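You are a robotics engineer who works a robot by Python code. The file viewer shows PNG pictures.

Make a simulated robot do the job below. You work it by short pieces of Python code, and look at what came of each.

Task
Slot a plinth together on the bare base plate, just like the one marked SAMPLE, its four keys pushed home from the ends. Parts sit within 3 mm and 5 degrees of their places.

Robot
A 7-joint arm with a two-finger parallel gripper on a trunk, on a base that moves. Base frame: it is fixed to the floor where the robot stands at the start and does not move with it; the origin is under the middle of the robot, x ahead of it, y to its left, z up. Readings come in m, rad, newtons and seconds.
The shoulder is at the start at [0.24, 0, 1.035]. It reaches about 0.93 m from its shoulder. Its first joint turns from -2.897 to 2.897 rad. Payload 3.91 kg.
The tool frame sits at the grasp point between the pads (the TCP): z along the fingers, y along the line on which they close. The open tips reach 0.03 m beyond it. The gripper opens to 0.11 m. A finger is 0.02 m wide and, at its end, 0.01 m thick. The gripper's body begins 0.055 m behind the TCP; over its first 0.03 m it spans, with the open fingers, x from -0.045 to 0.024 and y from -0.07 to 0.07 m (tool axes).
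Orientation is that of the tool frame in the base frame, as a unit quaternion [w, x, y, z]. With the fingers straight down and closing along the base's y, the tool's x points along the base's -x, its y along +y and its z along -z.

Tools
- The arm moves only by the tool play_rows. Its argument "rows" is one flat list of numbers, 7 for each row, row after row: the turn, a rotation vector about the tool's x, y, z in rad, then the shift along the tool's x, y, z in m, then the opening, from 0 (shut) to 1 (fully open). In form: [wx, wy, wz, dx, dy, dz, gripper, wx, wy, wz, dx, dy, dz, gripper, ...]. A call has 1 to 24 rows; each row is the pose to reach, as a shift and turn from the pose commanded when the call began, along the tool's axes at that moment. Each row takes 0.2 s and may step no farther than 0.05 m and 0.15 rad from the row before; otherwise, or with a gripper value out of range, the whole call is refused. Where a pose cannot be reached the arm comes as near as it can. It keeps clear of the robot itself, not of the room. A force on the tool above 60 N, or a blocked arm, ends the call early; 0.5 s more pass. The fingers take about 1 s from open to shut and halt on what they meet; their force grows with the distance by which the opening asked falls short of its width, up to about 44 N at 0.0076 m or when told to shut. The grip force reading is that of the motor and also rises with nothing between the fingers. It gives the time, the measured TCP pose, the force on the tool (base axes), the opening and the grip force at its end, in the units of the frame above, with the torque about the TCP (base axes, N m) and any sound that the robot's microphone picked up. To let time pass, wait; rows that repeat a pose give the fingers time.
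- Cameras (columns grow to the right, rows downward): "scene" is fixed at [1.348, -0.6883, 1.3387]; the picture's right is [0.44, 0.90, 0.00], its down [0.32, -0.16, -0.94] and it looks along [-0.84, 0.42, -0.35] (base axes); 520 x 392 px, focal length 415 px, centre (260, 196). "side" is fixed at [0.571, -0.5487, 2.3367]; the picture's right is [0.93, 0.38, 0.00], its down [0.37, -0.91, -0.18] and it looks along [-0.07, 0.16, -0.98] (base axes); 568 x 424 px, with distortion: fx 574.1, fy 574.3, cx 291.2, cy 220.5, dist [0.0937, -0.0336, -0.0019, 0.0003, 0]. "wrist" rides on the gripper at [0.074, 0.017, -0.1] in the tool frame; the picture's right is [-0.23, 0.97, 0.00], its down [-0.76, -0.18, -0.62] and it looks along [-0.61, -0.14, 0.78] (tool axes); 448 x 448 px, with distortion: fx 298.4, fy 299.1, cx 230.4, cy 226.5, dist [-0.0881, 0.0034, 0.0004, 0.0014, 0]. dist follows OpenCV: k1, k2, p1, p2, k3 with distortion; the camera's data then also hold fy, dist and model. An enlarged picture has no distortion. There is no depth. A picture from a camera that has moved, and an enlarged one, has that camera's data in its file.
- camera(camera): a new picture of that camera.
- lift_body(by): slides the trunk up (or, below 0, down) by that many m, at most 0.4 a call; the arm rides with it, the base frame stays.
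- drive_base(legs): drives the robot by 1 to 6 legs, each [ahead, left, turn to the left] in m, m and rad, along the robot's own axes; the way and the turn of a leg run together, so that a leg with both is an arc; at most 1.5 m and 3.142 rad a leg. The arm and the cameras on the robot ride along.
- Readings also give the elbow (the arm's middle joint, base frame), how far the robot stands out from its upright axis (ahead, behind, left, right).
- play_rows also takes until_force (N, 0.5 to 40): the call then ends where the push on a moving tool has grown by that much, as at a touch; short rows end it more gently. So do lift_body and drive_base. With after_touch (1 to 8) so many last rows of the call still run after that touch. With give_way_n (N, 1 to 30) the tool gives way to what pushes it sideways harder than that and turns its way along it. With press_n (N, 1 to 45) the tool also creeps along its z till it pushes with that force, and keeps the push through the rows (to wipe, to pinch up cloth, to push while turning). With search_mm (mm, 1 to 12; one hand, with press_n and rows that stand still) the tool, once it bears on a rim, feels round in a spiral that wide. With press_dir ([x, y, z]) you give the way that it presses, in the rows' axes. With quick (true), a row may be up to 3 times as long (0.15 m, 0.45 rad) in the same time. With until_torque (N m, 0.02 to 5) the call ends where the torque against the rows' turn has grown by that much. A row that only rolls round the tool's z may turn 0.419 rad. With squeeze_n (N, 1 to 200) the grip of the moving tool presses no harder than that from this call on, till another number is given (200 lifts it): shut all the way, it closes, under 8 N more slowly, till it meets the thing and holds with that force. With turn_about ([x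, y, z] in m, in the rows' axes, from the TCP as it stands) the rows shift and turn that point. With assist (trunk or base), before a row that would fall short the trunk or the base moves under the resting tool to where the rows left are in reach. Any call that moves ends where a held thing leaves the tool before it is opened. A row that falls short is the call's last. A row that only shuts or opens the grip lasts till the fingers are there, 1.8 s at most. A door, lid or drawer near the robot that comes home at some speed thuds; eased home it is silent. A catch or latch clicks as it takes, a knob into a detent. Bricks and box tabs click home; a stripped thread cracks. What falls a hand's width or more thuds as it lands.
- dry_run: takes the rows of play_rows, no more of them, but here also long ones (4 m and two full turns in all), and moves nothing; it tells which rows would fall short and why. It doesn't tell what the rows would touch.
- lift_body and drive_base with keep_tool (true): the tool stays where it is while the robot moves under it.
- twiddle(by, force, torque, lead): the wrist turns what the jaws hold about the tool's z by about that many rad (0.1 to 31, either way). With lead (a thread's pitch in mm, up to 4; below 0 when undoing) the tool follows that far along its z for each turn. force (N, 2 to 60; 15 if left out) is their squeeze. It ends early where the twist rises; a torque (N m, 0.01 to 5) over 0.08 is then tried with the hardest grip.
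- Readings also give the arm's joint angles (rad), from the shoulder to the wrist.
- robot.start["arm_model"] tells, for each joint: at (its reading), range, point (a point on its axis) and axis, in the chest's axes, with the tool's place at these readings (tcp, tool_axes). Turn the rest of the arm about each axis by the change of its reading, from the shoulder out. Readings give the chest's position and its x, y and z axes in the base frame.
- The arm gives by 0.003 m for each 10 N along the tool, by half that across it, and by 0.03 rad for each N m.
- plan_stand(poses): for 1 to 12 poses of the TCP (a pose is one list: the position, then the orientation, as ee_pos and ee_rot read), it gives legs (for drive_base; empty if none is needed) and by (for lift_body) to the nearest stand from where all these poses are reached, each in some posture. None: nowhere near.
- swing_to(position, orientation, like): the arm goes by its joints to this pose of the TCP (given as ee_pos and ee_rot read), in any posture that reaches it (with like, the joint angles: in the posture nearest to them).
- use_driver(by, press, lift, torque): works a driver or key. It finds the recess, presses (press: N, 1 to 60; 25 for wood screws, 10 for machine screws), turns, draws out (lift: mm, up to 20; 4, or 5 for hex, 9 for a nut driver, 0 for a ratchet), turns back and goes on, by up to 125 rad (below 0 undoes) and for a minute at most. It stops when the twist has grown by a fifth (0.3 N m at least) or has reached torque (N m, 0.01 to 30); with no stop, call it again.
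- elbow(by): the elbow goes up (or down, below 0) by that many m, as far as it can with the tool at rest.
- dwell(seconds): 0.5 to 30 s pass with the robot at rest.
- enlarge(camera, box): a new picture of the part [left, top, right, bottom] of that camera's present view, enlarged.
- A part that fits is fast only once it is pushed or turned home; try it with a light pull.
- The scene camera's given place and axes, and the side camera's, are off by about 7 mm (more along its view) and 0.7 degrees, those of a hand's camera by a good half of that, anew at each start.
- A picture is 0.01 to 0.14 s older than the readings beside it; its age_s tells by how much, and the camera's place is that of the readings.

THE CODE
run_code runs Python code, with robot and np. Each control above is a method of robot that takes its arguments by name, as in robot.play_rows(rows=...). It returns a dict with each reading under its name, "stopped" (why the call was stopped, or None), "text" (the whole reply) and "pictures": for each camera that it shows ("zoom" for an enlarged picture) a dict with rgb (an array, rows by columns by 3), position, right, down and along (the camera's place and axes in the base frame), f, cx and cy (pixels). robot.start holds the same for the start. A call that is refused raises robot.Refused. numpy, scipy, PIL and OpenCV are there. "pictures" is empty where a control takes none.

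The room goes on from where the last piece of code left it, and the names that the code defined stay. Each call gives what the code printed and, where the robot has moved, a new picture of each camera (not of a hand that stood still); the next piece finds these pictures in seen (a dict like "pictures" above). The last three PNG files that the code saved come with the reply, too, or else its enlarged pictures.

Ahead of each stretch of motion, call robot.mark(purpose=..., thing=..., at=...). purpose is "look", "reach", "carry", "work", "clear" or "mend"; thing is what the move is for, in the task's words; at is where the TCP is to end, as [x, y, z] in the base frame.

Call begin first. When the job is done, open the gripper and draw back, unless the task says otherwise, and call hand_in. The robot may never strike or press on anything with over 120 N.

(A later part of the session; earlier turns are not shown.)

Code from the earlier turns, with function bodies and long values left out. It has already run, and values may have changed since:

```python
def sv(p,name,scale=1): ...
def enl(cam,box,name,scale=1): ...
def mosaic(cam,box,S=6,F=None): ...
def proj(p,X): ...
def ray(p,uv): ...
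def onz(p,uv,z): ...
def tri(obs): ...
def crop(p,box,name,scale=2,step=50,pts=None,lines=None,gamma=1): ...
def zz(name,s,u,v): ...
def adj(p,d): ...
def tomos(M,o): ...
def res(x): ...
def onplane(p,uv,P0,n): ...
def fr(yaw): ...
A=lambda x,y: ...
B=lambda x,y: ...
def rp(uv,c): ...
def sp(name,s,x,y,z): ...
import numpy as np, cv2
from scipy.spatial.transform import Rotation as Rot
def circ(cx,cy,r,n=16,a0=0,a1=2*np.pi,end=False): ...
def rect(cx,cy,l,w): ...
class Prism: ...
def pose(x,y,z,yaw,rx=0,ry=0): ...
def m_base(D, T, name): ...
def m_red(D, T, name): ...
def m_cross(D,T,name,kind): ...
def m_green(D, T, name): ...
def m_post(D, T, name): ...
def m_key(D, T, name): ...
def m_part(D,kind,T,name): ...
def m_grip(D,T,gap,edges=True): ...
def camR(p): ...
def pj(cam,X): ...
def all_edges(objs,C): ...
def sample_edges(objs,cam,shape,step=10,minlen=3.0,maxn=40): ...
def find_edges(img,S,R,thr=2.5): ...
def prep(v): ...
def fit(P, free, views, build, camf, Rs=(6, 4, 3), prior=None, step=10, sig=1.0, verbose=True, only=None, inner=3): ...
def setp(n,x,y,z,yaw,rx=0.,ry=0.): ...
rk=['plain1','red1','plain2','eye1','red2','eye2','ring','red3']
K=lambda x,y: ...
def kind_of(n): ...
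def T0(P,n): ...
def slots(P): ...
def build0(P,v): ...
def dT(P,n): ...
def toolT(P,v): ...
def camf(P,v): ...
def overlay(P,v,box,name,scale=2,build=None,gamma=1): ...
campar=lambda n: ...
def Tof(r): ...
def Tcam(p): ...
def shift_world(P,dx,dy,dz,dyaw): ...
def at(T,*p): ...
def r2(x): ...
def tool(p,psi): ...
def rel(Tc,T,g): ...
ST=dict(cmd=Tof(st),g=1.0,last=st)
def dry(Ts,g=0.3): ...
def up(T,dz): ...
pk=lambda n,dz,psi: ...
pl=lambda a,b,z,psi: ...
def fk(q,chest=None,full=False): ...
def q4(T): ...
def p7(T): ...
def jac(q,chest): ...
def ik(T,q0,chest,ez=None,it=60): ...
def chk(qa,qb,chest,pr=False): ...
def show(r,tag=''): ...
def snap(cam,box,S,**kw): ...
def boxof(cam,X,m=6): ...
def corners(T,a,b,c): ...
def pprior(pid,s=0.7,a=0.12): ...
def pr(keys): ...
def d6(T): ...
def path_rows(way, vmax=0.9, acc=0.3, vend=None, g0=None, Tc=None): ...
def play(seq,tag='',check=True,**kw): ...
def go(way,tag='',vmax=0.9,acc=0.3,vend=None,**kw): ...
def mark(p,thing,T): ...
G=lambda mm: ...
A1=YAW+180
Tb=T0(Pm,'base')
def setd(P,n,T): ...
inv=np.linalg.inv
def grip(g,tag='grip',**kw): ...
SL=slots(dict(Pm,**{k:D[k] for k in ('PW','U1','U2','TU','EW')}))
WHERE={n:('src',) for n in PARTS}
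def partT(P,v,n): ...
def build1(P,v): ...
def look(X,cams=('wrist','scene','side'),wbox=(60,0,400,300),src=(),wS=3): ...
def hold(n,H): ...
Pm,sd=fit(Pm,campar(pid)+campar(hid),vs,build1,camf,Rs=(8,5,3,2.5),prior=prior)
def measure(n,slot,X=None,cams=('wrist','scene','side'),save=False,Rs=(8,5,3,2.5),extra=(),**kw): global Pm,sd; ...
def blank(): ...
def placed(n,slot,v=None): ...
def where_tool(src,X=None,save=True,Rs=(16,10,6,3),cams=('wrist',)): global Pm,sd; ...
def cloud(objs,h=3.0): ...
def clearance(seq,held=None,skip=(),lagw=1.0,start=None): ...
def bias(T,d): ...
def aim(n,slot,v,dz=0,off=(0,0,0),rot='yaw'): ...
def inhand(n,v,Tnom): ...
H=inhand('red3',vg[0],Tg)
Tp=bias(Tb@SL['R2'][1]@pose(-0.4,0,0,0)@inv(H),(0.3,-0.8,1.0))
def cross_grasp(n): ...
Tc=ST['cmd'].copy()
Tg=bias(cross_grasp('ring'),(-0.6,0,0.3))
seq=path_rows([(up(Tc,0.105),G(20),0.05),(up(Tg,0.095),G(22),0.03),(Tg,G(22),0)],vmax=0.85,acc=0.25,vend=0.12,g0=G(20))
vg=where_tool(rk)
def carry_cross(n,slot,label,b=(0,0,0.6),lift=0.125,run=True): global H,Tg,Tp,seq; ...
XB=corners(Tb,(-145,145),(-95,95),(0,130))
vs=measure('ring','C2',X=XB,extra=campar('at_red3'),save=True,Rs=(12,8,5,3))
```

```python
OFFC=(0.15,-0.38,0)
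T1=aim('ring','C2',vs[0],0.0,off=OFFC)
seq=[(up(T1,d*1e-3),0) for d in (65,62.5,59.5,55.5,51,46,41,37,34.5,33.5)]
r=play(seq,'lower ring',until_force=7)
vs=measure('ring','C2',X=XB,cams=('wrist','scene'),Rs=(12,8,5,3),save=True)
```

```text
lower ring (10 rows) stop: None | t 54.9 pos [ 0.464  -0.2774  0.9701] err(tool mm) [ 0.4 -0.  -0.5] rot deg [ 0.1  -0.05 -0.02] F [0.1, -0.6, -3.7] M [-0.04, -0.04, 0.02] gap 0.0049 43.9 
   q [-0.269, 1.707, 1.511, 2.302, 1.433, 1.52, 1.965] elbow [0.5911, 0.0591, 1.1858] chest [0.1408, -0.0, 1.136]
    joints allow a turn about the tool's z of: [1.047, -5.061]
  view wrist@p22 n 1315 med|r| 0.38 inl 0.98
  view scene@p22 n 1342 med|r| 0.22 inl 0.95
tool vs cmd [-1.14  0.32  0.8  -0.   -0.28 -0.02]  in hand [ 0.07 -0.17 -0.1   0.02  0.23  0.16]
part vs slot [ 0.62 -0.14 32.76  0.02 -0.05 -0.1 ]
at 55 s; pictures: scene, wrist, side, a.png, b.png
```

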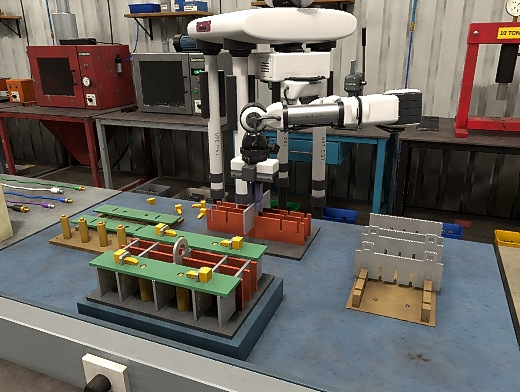

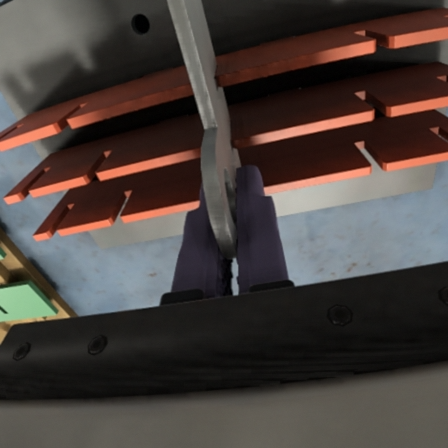

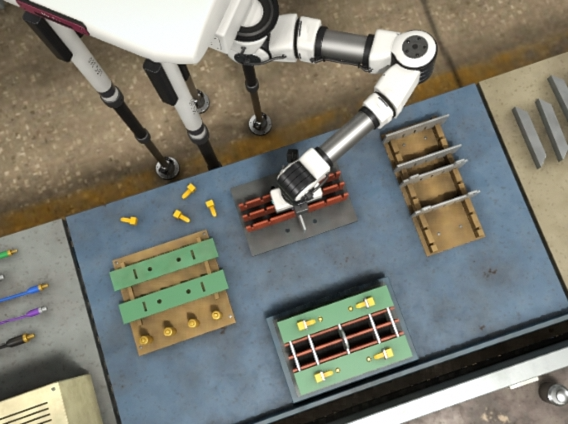

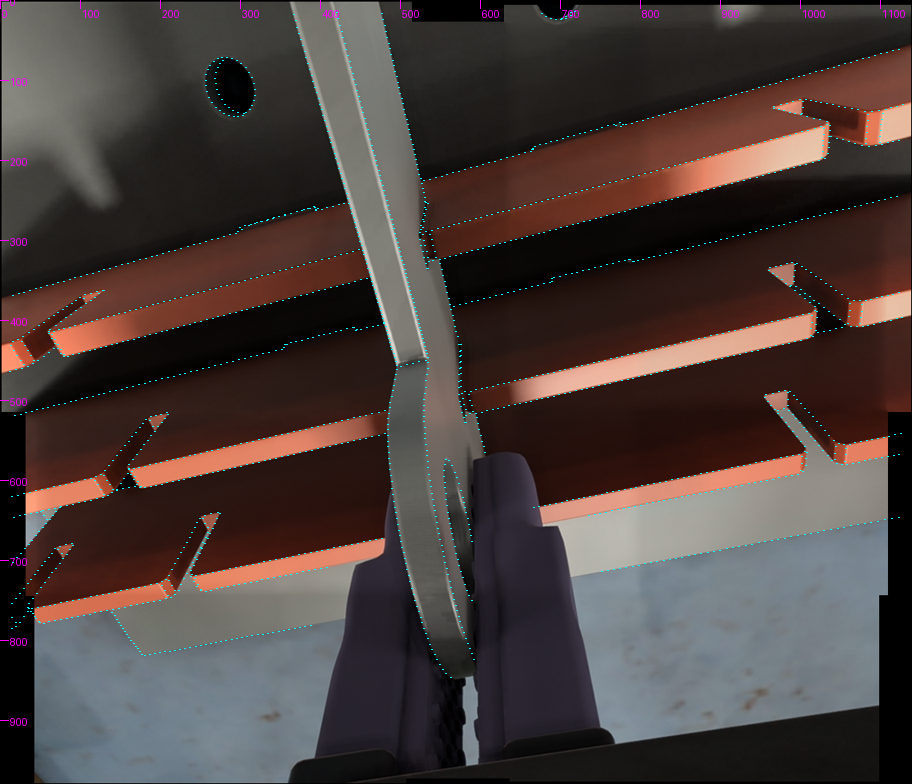

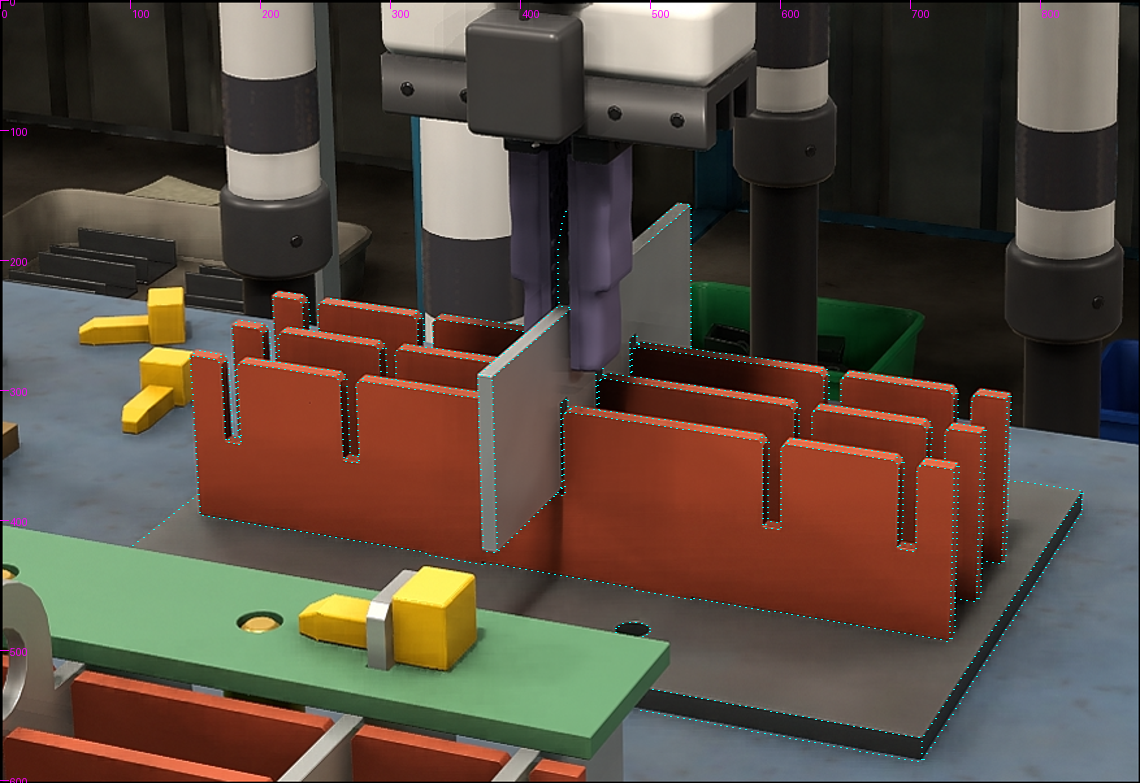

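```python
T1=aim('ring','C2',vs[0],0.0,off=(0.15,-0.3,0),rot=False)
seq=[(up(T1,d*1e-3),0) for d in (31.5,29,25.5,21,16,11,6.5,3,0,-2)]
r=play(seq,'seat ring',until_force=10)
vs=measure('ring','C2',X=XB,cams=('wrist','scene'),Rs=(12,8,5,3),save=True)
```

```text
seat ring (10 rows) stop: None | t 57.4 pos [ 0.4646 -0.2786  0.9368] err(tool mm) [-1.4 -0.2 -1.9] rot deg [ 0.06 -0.15 -0.02] F [1.2, -0.7, 4.4] M [0.43, 0.34, -0.07] gap 0.0049 43.9 
   q [-0.262, 1.672, 1.597, 2.307, 1.515, 1.482, 1.957] elbow [0.5964, 0.0603, 1.1693] chest [0.1404, 0.0003, 1.1362]
    joints allow a turn about the tool's z of: [1.047, -5.061]
  view wrist@p23 n 1141 med|r| 0.34 inl 0.98
  view scene@p23 n 1279 med|r| 0.24 inl 0.95
tool vs cmd [-1.31  0.43 -1.44 -0.03 -0.21  0.01]  in hand [-0.01 -0.21  0.04 -0.02  0.18  0.15]
part vs slot [ 0.15 -0.17  0.39  0.01 -0.02 -0.15]
at 57 s; pictures: scene, wrist, side, a.png, b.png
```

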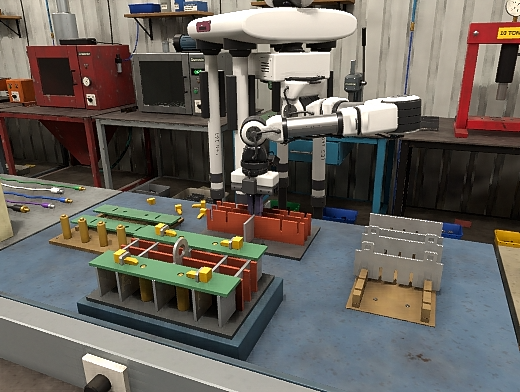

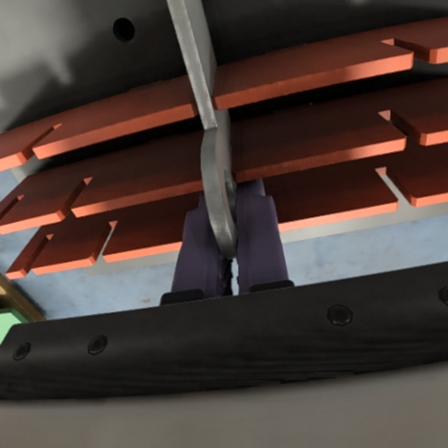

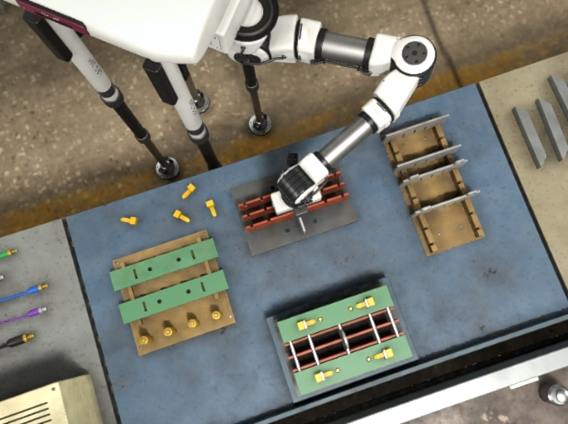

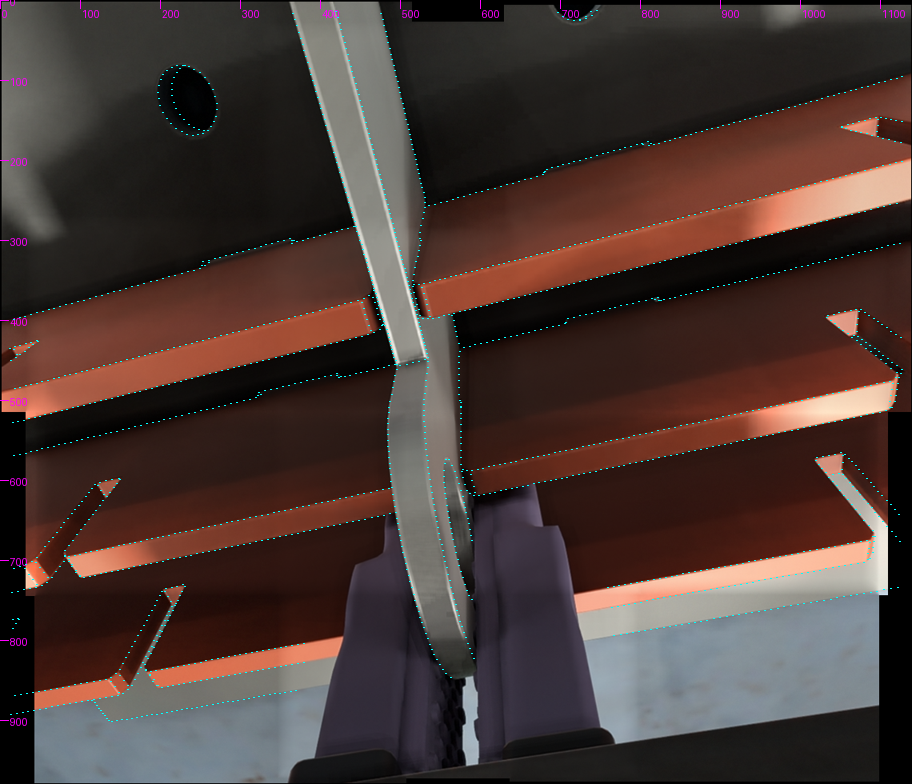

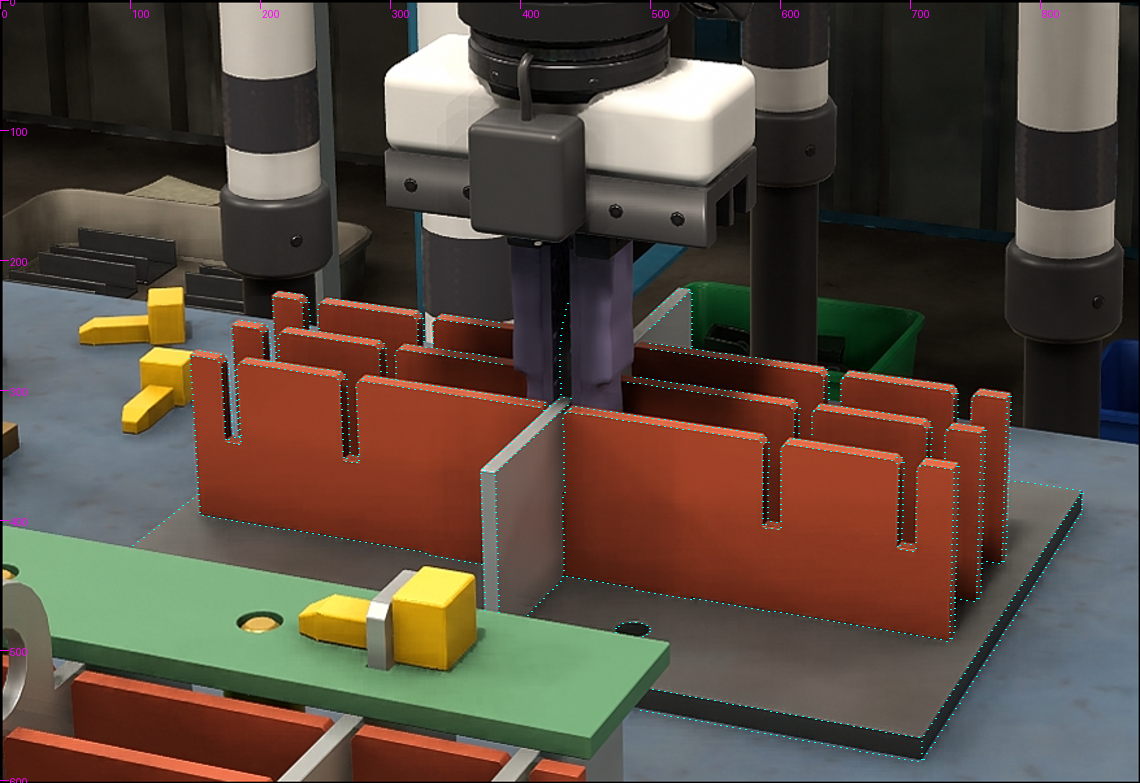

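```python
def next_cross(prev,pslot,plabel,n,label,lift=0.11,b=(-0.6,0.3,0.3)):
    global vg,seq
    placed(prev,pslot,vs[0])
    Tc=ST['cmd'].copy(); Tg=bias(cross_grasp(n),b)
    seq=path_rows([(up(Tc,lift),G(20),0.035),(up(Tg,0.09),G(22),0.03),(Tg,G(22),0)],vmax=0.9,acc=0.25,vend=0.13,g0=G(20))
    clearance(seq)
    mark('clear',plabel,up(Tc,0.06))
    grip(G(20),'open')
    mark('reach',label,Tg)
    play(seq,'to '+n)
    vg=where_tool(rk)
    print('tool vs ideal',d6(inv(cross_grasp(n))@toolT(Pm,vg[0])))
next_cross('ring','C2','grey cross plate with the ring','eye2','first grey cross plate with eyes')
```

```text
clearance hand [1, 1, 8, 8, 33, 49, 60, 60, 60, 60, 60, 60, 60, 51, 50, 50, 53, 34, 19, 8, 8, 8, 8]
open (1 rows) stop: None | t 58.4 pos [ 0.4647 -0.2787  0.9368] err(tool mm) [-1.5 -0.2 -1.9] rot deg [ 0.06 -0.15 -0.02] F [-0.7, 0.3, -0.4] M [0.0, 0.01, 0.01] gap 0.0201 0.1 
   q [-0.264, 1.672, 1.597, 2.309, 1.515, 1.48, 1.957] elbow [0.5964, 0.0603, 1.1693] chest [0.1406, 0.0001, 1.136]
    mean force: [-0.11, 0.15, -1.18] / joints allow a turn about the tool's z of: [1.047, -5.061]
to eye2 (22 rows) stop: None | t 63.2 pos [ 0.8217 -0.1166  0.9402] err(tool mm) [0.3 0.4 0.7] rot deg [0.32 0.12 0.04] F [0.4, -0.3, 0.7] M [0.03, 0.03, 0.03] gap 0.0217 0.0 
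   q [-0.51, 1.663, 1.653, 1.419, 1.466, 1.499, 1.52] elbow [0.5671, 0.1437, 1.1643] chest [0.1406, 0.0001, 1.136]
    joints allow a turn about the tool's z of: [1.396, -4.538]
  view wrist@p25 n 478 med|r| 0.35 inl 0.90
tool vs cmd [-0.28  0.87  1.03  0.27  0.12  0.08]
tool vs ideal [0.32 0.57 0.73 0.27 0.12 0.08]
at 63 s; pictures: scene, wrist, side, a.png
```

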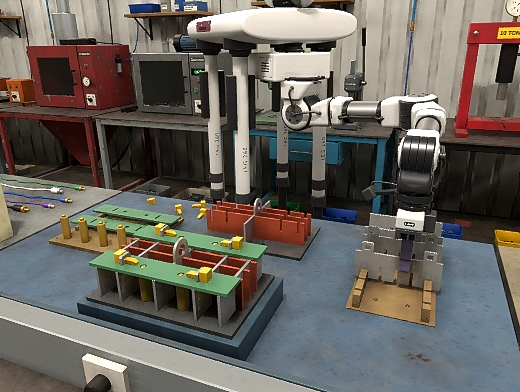

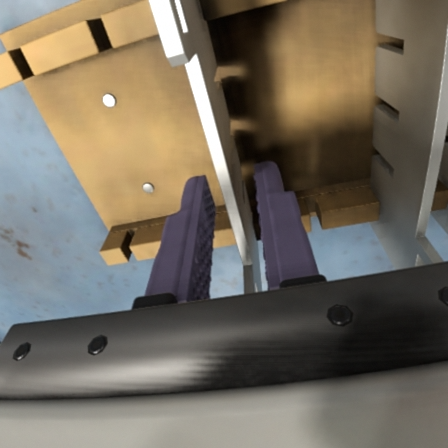

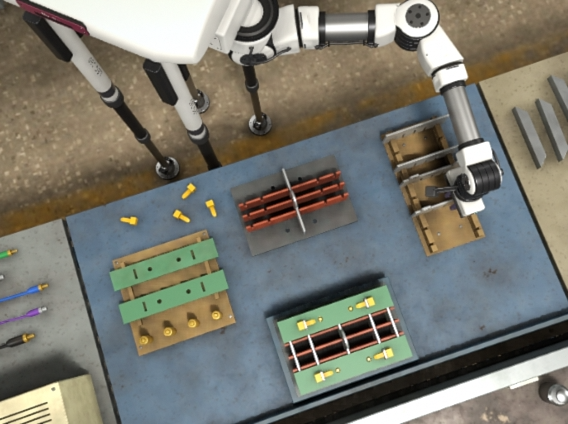

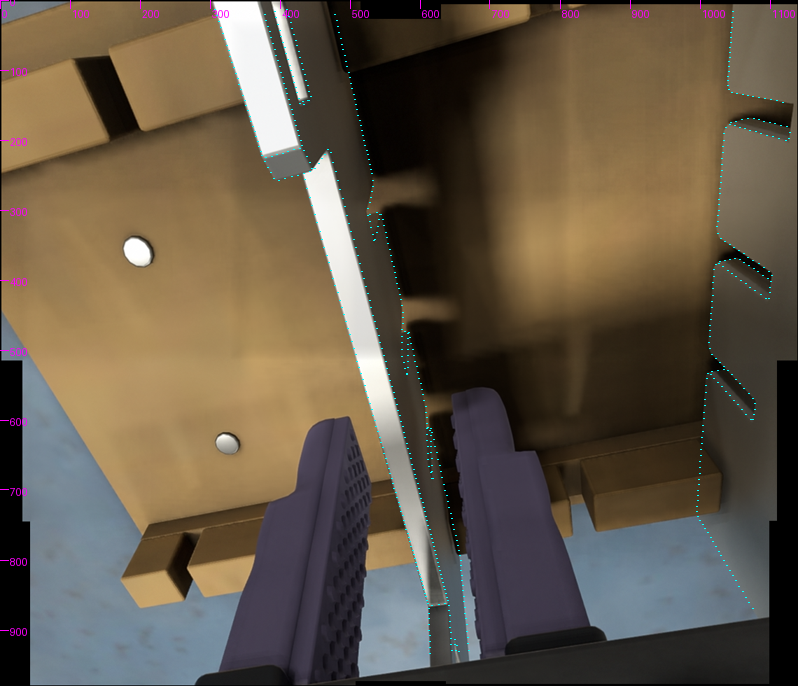

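```python
import io,contextlib,re
def clear_ok(seq,n,head=0,tail=4,mn=15,skip=()):
    b=io.StringIO()
    with contextlib.redirect_stdout(b): clearance(seq,n,skip)
    print(b.getvalue(),end='')
    for l in b.getvalue().strip().split('\n'):
        a=eval(l[l.index('['):]); assert min(a[head:len(a)-tail])>=mn,'path too near'
def fit_rows(way,vmax=0.85,acc=0.22,vend=0.11,g0=None,nmax=24):
    for k in np.linspace(1,1.6,13):
        s=path_rows(way,min(0.97,vmax*k),acc*k,vend*k,g0=g0)
        if len(s)<=nmax: return s
    raise RuntimeError('too long %d'%len(s))
def carry_cross(n,slot,label,b=(-0.9,0.1,0.3),lift=0.12,lift2=0.135):
    global Tg,Tp,H,seq
    Tg=ST['cmd'].copy(); H=inhand(n,vg[0],cross_grasp(n)); H[:3,:3]=H[:3,:3]@Rot.from_euler('z',0.15,degrees=True).as_matrix()
    if WHERE[n][0]!='held':
        r=grip(0.0); assert 0.003<r['finger_gap']<0.007
        hold(n,H)
    Tp=bias(Tb@pose(-0.35,-0.15,0,0.05)@SL[slot][1]@inv(H),b)
    seq=fit_rows([(up(Tg,lift),0,0.04),(up(Tp,lift2),0,0.04),(up(Tp,0.066),0,0)],g0=0)
    clear_ok(seq,n)
    mark('carry',label,Tp); play(seq,'carry '+n)
carry_cross('eye2','C1','first grey cross plate with eyes')
vs=measure('eye2','C1',X=XB,extra=campar('at_ring'),save=False,Rs=(12,8,5,3))
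pr(campar('at_ring')); overlay(Pm,vs[0],None,'a.png',0.7,build=build1)
```

```text
grip (1 rows) stop: None | t 63.9 pos [ 0.8217 -0.1166  0.9401] err(tool mm) [0.3 0.4 0.8] rot deg [0.32 0.12 0.04] F [-0.6, -0.1, 0.0] M [0.02, -0.01, -0.02] gap 0.0044 43.8 
   q [-0.51, 1.663, 1.653, 1.419, 1.466, 1.499, 1.52] elbow [0.5671, 0.1437, 1.1643] chest [0.1406, 0.0001, 1.136]
    mean force: [0.35, 0.1, -0.14] / joints allow a turn about the tool's z of: [1.396, -4.538]
 clearance part [60, 60, 60, 60, 60, 60, 60, 60, 60, 60, 60, 60, 51, 43, 37, 37, 42, 54, 56, 38, 23, 13, 8, 7]
 clearance hand [48, 55, 60, 60, 60, 60, 60, 60, 60, 60, 60, 60, 60, 60, 60, 60, 60, 60, 60, 60, 60, 52, 47, 46]
carry eye2 (23 rows) stop: None | t 68.8 pos [ 0.4066 -0.3263  1.0025] err(tool mm) [ 0.7 -0.3 -0.7] rot deg [ 0.05  0.1  -0.11] F [1.6, -0.5, -4.2] M [-0.01, -0.07, 0.0] gap 0.0044 44.3 
   q [-0.054, 1.78, 1.454, 2.251, 1.333, 1.527, 1.789] elbow [0.5934, -0.0147, 1.2121] chest [0.1408, -0.0001, 1.136]
    joints allow a turn about the tool's z of: [1.222, -4.887]
  view wrist@p27 n 1347 med|r| 0.33 inl 0.98
  view scene@p27 n 1605 med|r| 0.24 inl 0.96
  view side@p27 n 1120 med|r| 0.21 inl 0.96
tool vs cmd [-1.01  0.22 -0.08 -0.03  0.07 -0.07]  in hand [ 0.07 -0.17  0.04 -0.01 -0.14  0.02]
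part vs slot [ 0.31 -0.38 66.43  0.03 -0.08  0.14]
at_ring.0 0.24(0.14), at_ring.1 -0.13(0.10), at_ring.2 0.44(0.12), at_ring.3 0.00(0.08), at_ring.4 0.00(0.11), at_ring.5 -0.12(0.05)
at 69 s; pictures: scene, wrist, side, a.png
```

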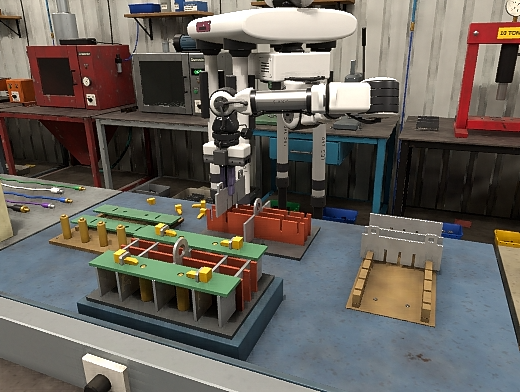

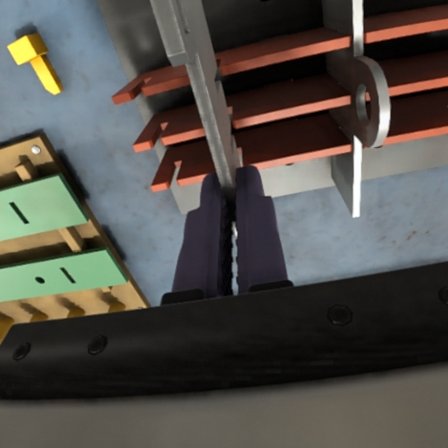

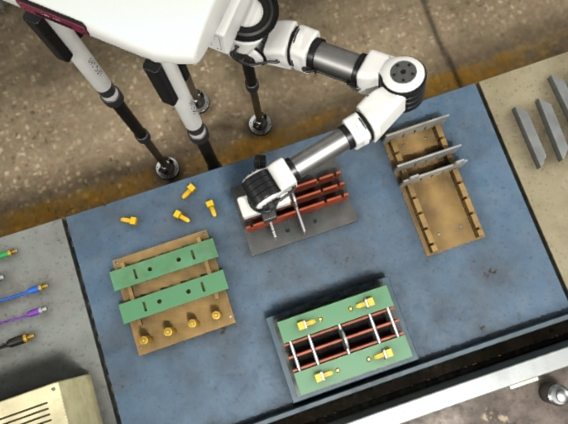

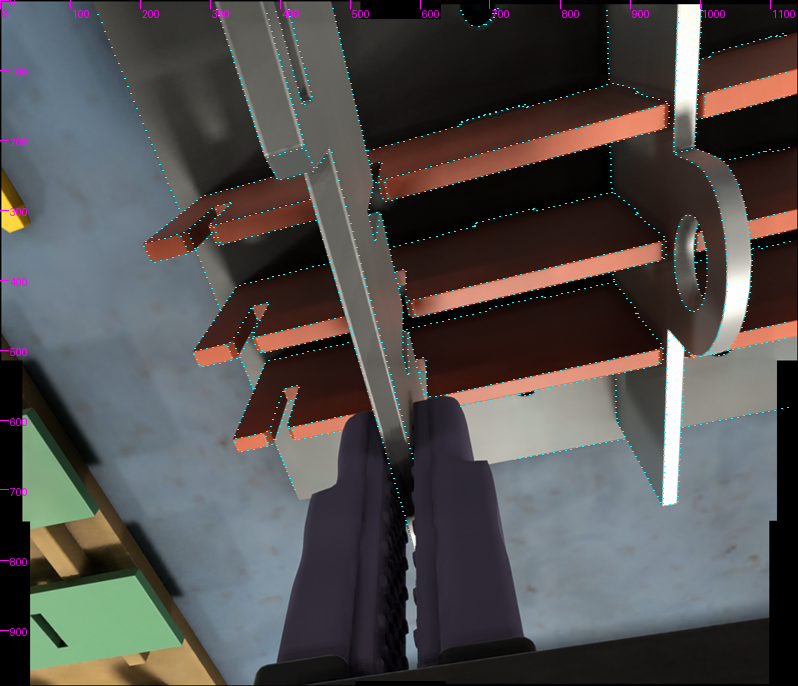

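```python
def seat_cross(n,slot,off,F=9):
    global vs
    T1=aim(n,slot,vs[0],0.0,off=off,rot=False)
    seq=[(up(T1,d*1e-3),0) for d in (65,62.5,59.5,55.5,51,46,41,36.5,32.5,29,25.5,21,16,11,6.5,3,0.3,-1.5)]
    r=play(seq,'seat '+n,until_force=F)
    vs=measure(n,slot,X=XB,cams=('wrist','scene'),Rs=(14,8,5,3),save=False)
    overlay(Pm,vs[0],None,'a.png',0.7,build=build1); overlay(Pm,vs[1],None,'b.png',1.1,build=build1)
    return r
r=seat_cross('eye2','C1',(0.1,-0.38,0))
```

```text
seat eye2 (18 rows) stop: None | t 72.7 pos [ 0.4066 -0.3271  0.9368] err(tool mm) [-0.1 -0.8 -3. ] rot deg [-0.06  0.15 -0.11] F [-0.7, 0.8, 3.0] M [-0.14, -0.16, 0.03] gap 0.0044 43.8 
   q [-0.035, 1.71, 1.62, 2.272, 1.494, 1.447, 1.765] elbow [0.5958, -0.0233, 1.1871] chest [0.1405, 0.0002, 1.1362]
    joints allow a turn about the tool's z of: [1.222, -4.887]
  view wrist@p28 n 1133 med|r| 0.41 inl 0.98
  view scene@p28 n 1458 med|r| 0.24 inl 0.96
tool vs cmd [-1.6   0.21 -1.83 -0.14  0.04 -0.08]  in hand [-0.08 -0.18  0.12  0.02 -0.08 -0.03]
part vs slot [ 0.58 -0.28  0.33  0.16 -0.04  0.1 ]
at 73 s; pictures: scene, wrist, side, a.png, b.png
```

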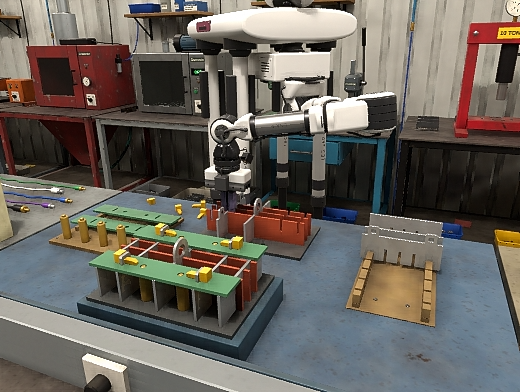

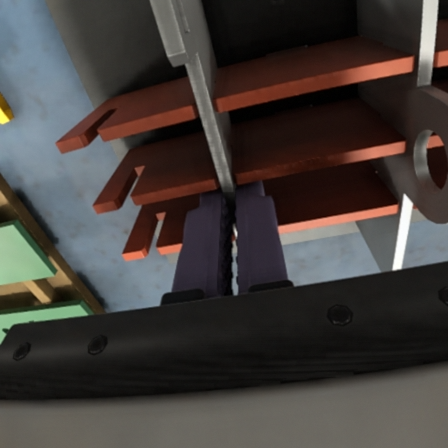

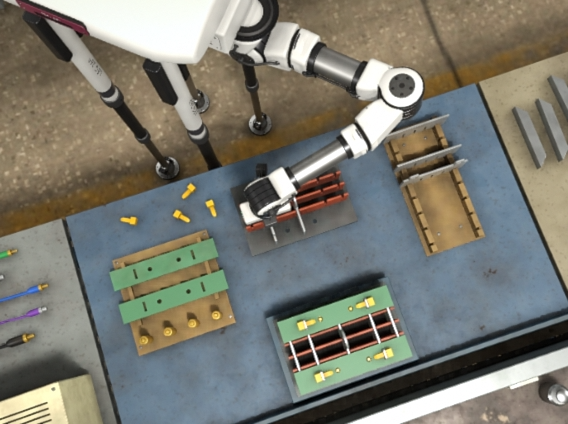

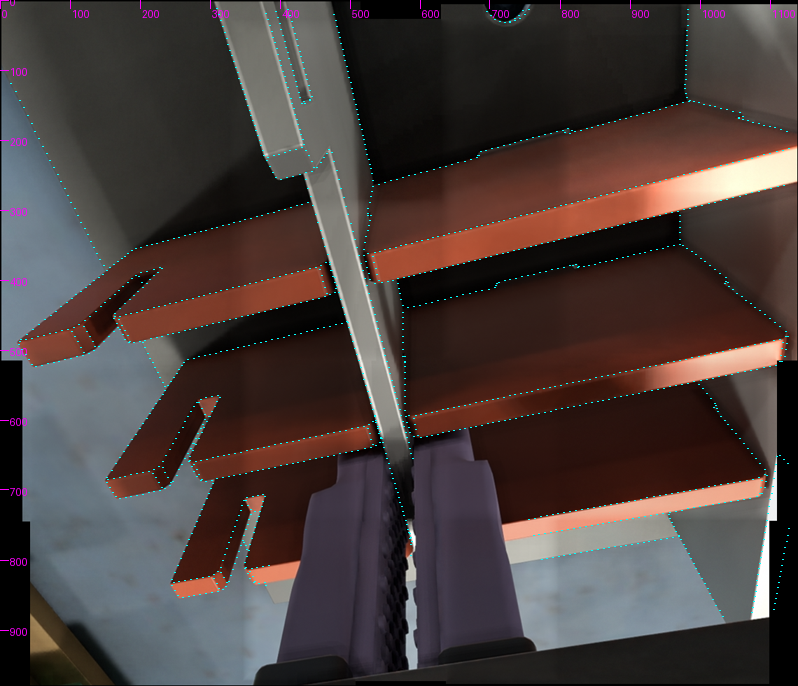

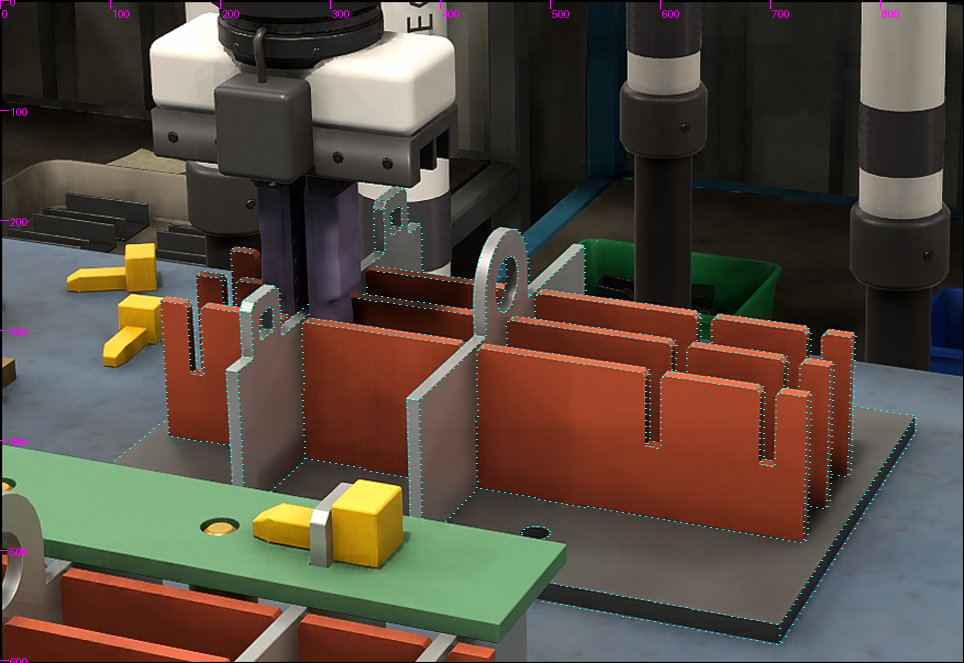

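```python
def next_cross(prev,pslot,plabel,n,label,lift=0.11,b=(-0.5,0.6,0.6)):
    global vg,seq
    placed(prev,pslot,vs[0])
    Tc=ST['cmd'].copy(); Tg=bias(cross_grasp(n),b)
    seq=fit_rows([(up(Tc,lift),G(20),0.035),(up(Tg,0.09),G(22),0.03),(Tg,G(22),0)],vmax=0.9,acc=0.25,vend=0.13,g0=G(20))
    clear_ok(seq,None,head=4,tail=5)
    mark('clear',plabel,up(Tc,0.06))
    grip(G(20),'open')
    mark('reach',label,Tg)
    play(seq,'to '+n)
    vg=where_tool(rk)
    print('tool vs ideal',d6(inv(cross_grasp(n))@toolT(Pm,vg[0])))
next_cross('eye2','C1','first grey cross plate with eyes','eye1','second grey cross plate with eyes')
```

```text
clearance hand [0, 0, 6, 31, 53, 49, 49, 50, 60, 60, 60, 60, 60, 53, 50, 50, 55, 34, 19, 8, 8, 8, 8]
open (1 rows) stop: None | t 73.9 pos [ 0.4067 -0.3271  0.9368] err(tool mm) [-0.2 -0.7 -3. ] rot deg [-0.   -0.   -0.11] F [0.7, 0.1, -0.1] M [0.01, 0.02, 0.0] gap 0.0196 0.0 
   q [-0.037, 1.71, 1.618, 2.274, 1.494, 1.445, 1.766] elbow [0.5958, -0.0233, 1.1871] chest [0.1406, 0.0001, 1.136]
    mean force: [-0.18, 0.11, -0.62] / joints allow a turn about the tool's z of: [1.222, -4.887]
to eye1 (22 rows) stop: None | t 78.7 pos [ 0.7663 -0.0528  0.9409] err(tool mm) [-0.1  1.1  0.3] rot deg [-0.11 -0.04  0.  ] F [0.3, -0.5, -0.4] M [0.01, -0.01, -0.01] gap 0.0213 0.0 
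   q [-0.747, 1.672, 1.635, 1.7, 1.478, 1.494, 1.475] elbow [0.5255, 0.2185, 1.1691] chest [0.1406, 0.0001, 1.136]
    joints allow a turn about the tool's z of: [1.396, -4.538]
  view wrist@p30 n 478 med|r| 0.45 inl 0.86
tool vs cmd [ 0.06  1.48  0.91 -0.04  0.01  0.03]
tool vs ideal [ 0.56  0.88  0.31 -0.04  0.01  0.03]
at 79 s; pictures: scene, wrist, side, a.png
```

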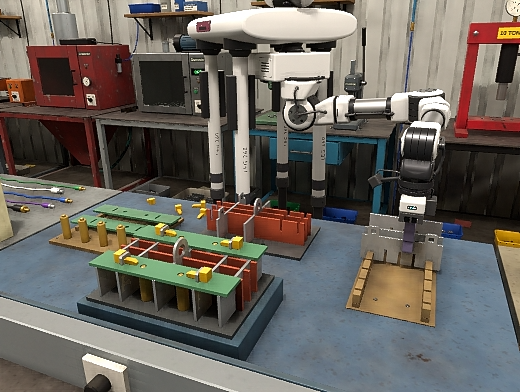

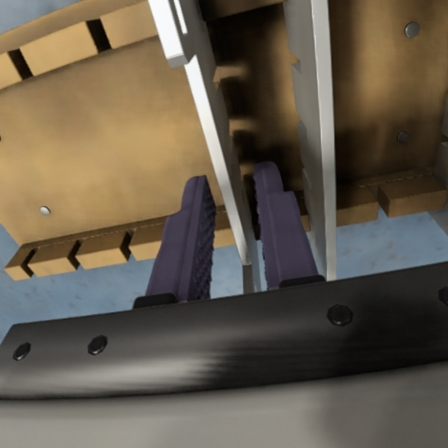

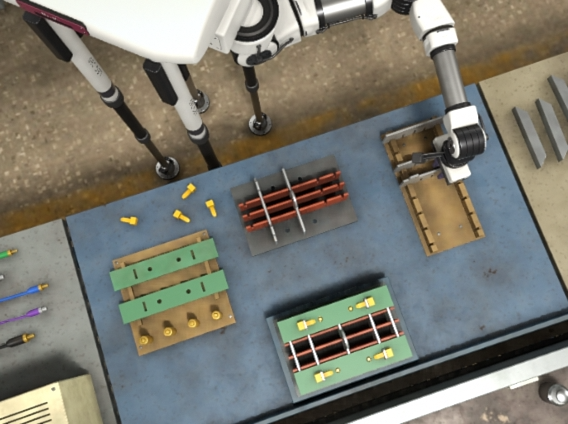

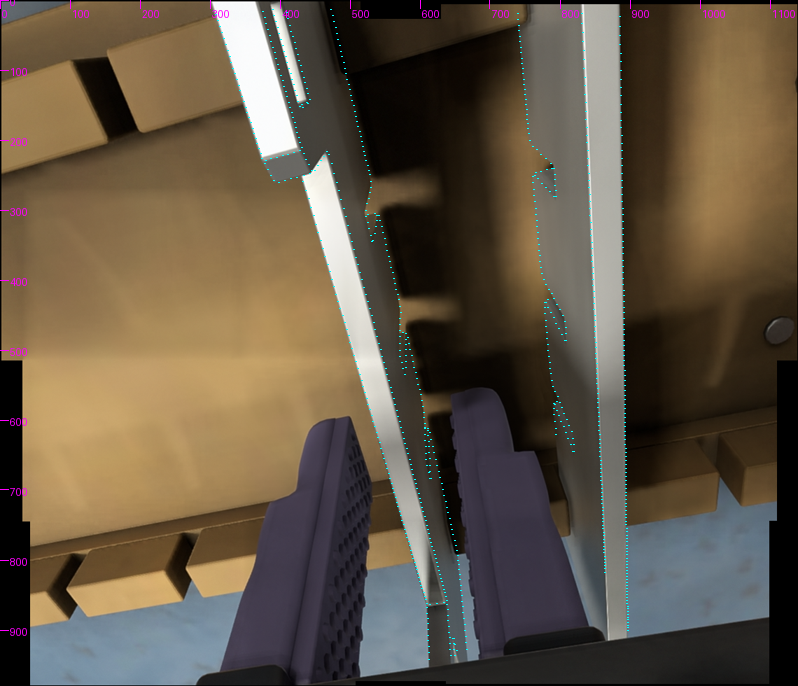

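```python
carry_cross('eye1','C3','second grey cross plate with eyes',lift=0.11,lift2=0.12)
vs=measure('eye1','C3',X=XB,extra=campar('at_eye2'),save=False,Rs=(12,8,5,3))
pr(campar('at_eye2')); overlay(Pm,vs[0],None,'a.png',0.7,build=build1)
```

```text
grip (1 rows) stop: None | t 79.7 pos [ 0.7664 -0.0529  0.9409] err(tool mm) [-0.1  0.9  0.3] rot deg [ 0.15 -0.07  0.15] F [0.5, -0.9, 0.0] M [-0.02, 0.01, -0.04] gap 0.0046 43.9 
   q [-0.747, 1.672, 1.634, 1.7, 1.478, 1.494, 1.475] elbow [0.5255, 0.2185, 1.1691] chest [0.1406, 0.0001, 1.136]
    mean force: [0.38, 0.12, 0.16] / joints allow a turn about the tool's z of: [1.396, -4.538]
 clearance part [37, 37, 37, 37, 45, 54, 55, 55, 56, 59, 60, 59, 58, 58, 58, 58, 56, 50, 37, 23, 13, 8, 7]
 clearance hand [22, 27, 29, 45, 60, 60, 60, 60, 60, 60, 60, 60, 60, 60, 60, 60, 60, 60, 60, 60, 52, 47, 46]
carry eye1 (22 rows) stop: None | t 84.4 pos [ 0.5194 -0.2277  1.0034] err(tool mm) [-0.1 -0.5 -1.2] rot deg [ 0.15  0.06 -0.1 ] F [0.0, -1.1, -3.6] M [-0.07, -0.04, 0.0] gap 0.0046 44.1 
   q [-0.468, 1.709, 1.415, 2.271, 1.363, 1.597, 2.18] elbow [0.5724, 0.1292, 1.1909] chest [0.1408, -0.0, 1.136]
    joints allow a turn about the tool's z of: [0.873, -5.236]
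  view wrist@p32 n 1434 med|r| 0.32 inl 0.98
  view scene@p32 n 1762 med|r| 0.22 inl 0.97
  view side@p32 n 1534 med|r| 0.22 inl 0.95
tool vs cmd [-0.98 -0.51 -0.26  0.05  0.05  0.03]  in hand [ 0.16 -0.19  0.09 -0.   -0.07 -0.  ]
part vs slot [ 0.26 -1.21 66.65 -0.05 -0.02  0.02]
at_eye2.0 0.59(0.15), at_eye2.1 -0.28(0.12), at_eye2.2 0.50(0.12), at_eye2.3 -0.05(0.11), at_eye2.4 0.07(0.11), at_eye2.5 0.09(0.05)
at 84 s; pictures: scene, wrist, side, a.png
```

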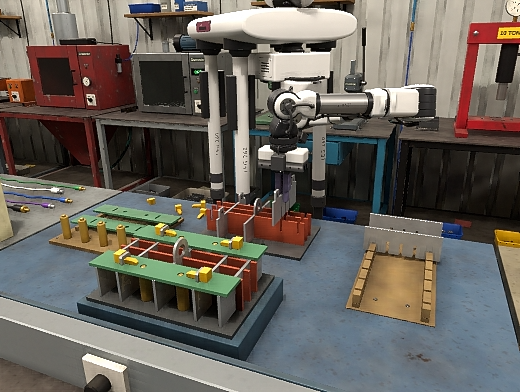

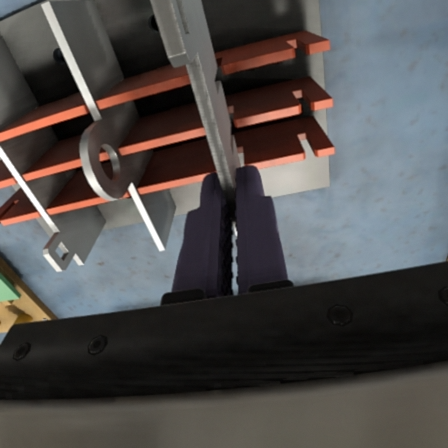

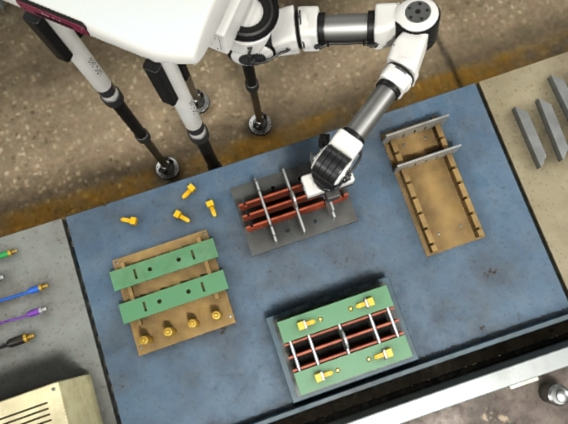

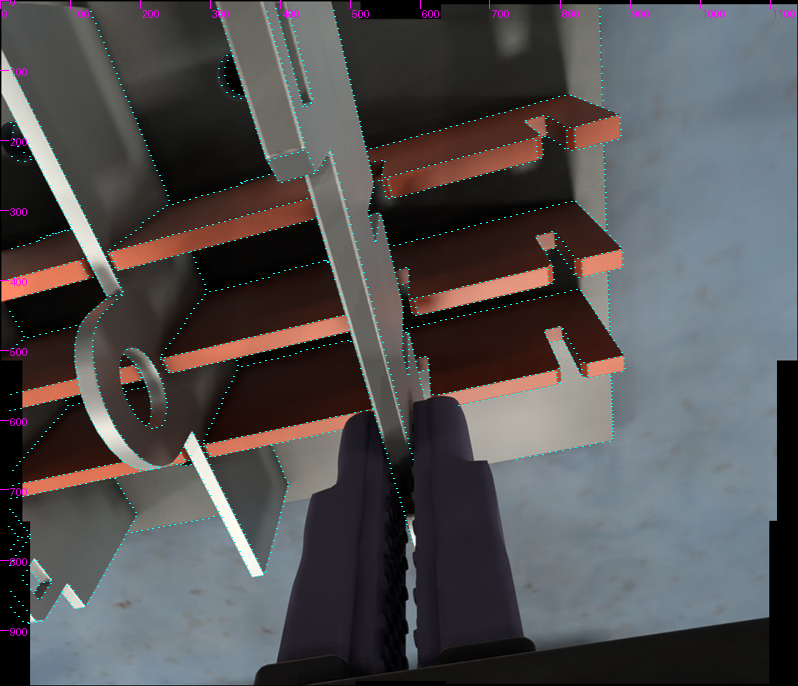

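```python
r=seat_cross('eye1','C3',(-0.3,-0.45,0))
```

```text
seat eye1 (18 rows) stop: None | t 88.2 pos [ 0.5197 -0.2274  0.9375] err(tool mm) [-0.6 -0.8 -3.5] rot deg [ 0.06 -0.15  0.05] F [-0.7, -2.8, 1.4] M [0.12, 0.1, 0.01] gap 0.0046 44.1 
   q [-0.469, 1.637, 1.583, 2.297, 1.529, 1.517, 2.169] elbow [0.5765, 0.1328, 1.1582] chest [0.1404, 0.0001, 1.1362]
    joints allow a turn about the tool's z of: [0.698, -5.236]
  view wrist@p33 n 1257 med|r| 0.54 inl 0.97
  view scene@p33 n 1589 med|r| 0.24 inl 0.97
tool vs cmd [-0.99 -0.12 -2.09 -0.02  0.01  0.1 ]  in hand [-0.15 -0.12  0.32 -0.02  0.    0.08]
part vs slot [-0.55  0.13  0.56  0.    0.01  0.03]
at 88 s; pictures: scene, wrist, side, a.png, b.png
```

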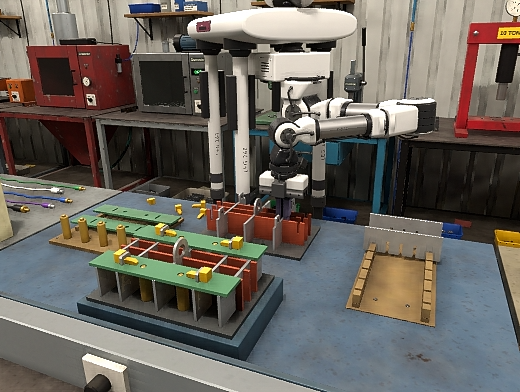

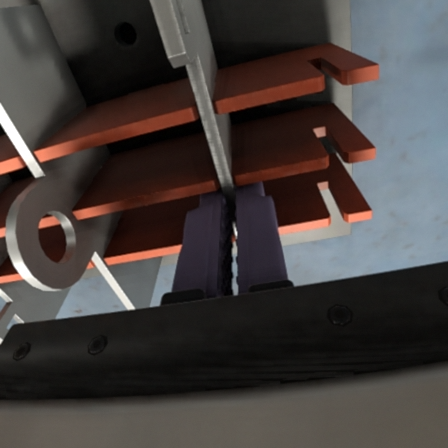

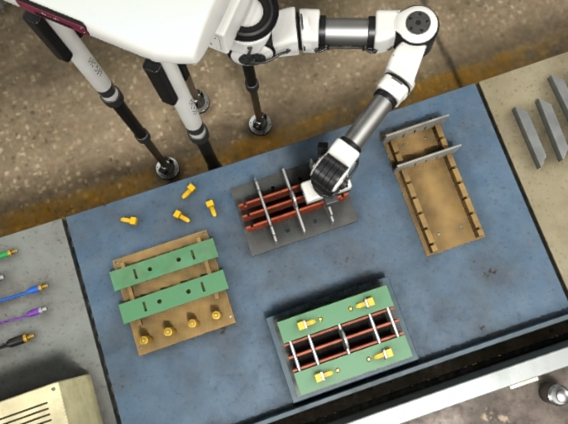

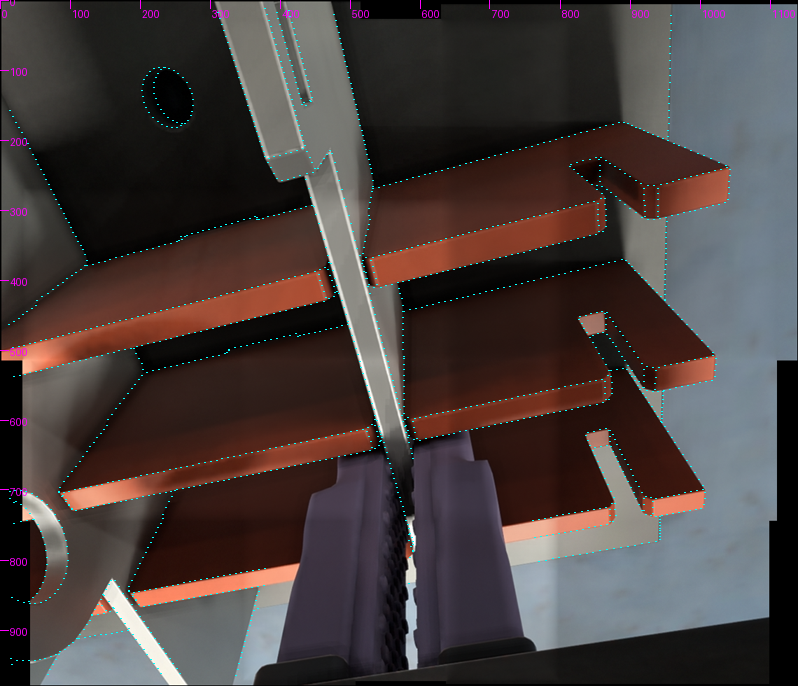

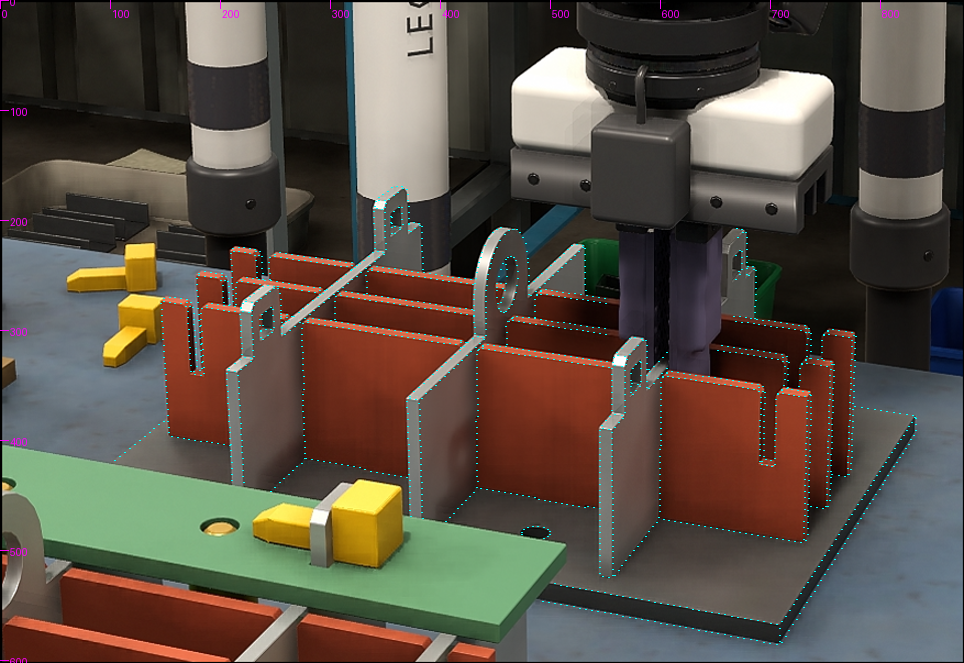

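```python
next_cross('eye1','C3','second grey cross plate with eyes','plain2','first plain grey cross plate',lift=0.095,b=(0,1.0,0.7))
```

```text
clearance hand [0, 0, 8, 31, 48, 56, 60, 60, 60, 60, 60, 60, 60, 60, 60, 60, 44, 21, 8, 8, 8, 8]
open (1 rows) stop: None | t 89.4 pos [ 0.5198 -0.2275  0.9375] err(tool mm) [-0.8 -0.8 -3.5] rot deg [ 0.1  -0.05  0.05] F [0.1, 0.4, 0.1] M [0.01, -0.03, 0.0] gap 0.0196 0.1 
   q [-0.468, 1.637, 1.581, 2.297, 1.527, 1.517, 2.169] elbow [0.5765, 0.1328, 1.1582] chest [0.1406, 0.0001, 1.136]
    mean force: [-0.24, -0.54, -0.7] / joints allow a turn about the tool's z of: [0.698, -5.236]
to plain2 (21 rows) stop: None | t 94.0 pos [ 0.7399 -0.022   0.94  ] err(tool mm) [-0.1 -0.   1.3] rot deg [ 0.32  0.12 -0.11] F [-0.3, 0.3, -0.6] M [0.02, -0.03, 0.01] gap 0.0219 0.0 
   q [-0.862, 1.674, 1.623, 1.81, 1.482, 1.491, 1.473] elbow [0.4999, 0.2489, 1.1696] chest [0.1406, 0.0001, 1.136]
    joints allow a turn about the tool's z of: [1.396, -4.538]
  view wrist@p35 n 339 med|r| 0.34 inl 0.88
tool vs cmd [-0.12  0.26  0.47  0.22  0.21 -0.14]
tool vs ideal [-0.12 -0.74 -0.23  0.22  0.21 -0.14]
at 94 s; pictures: scene, wrist, side, a.png
```

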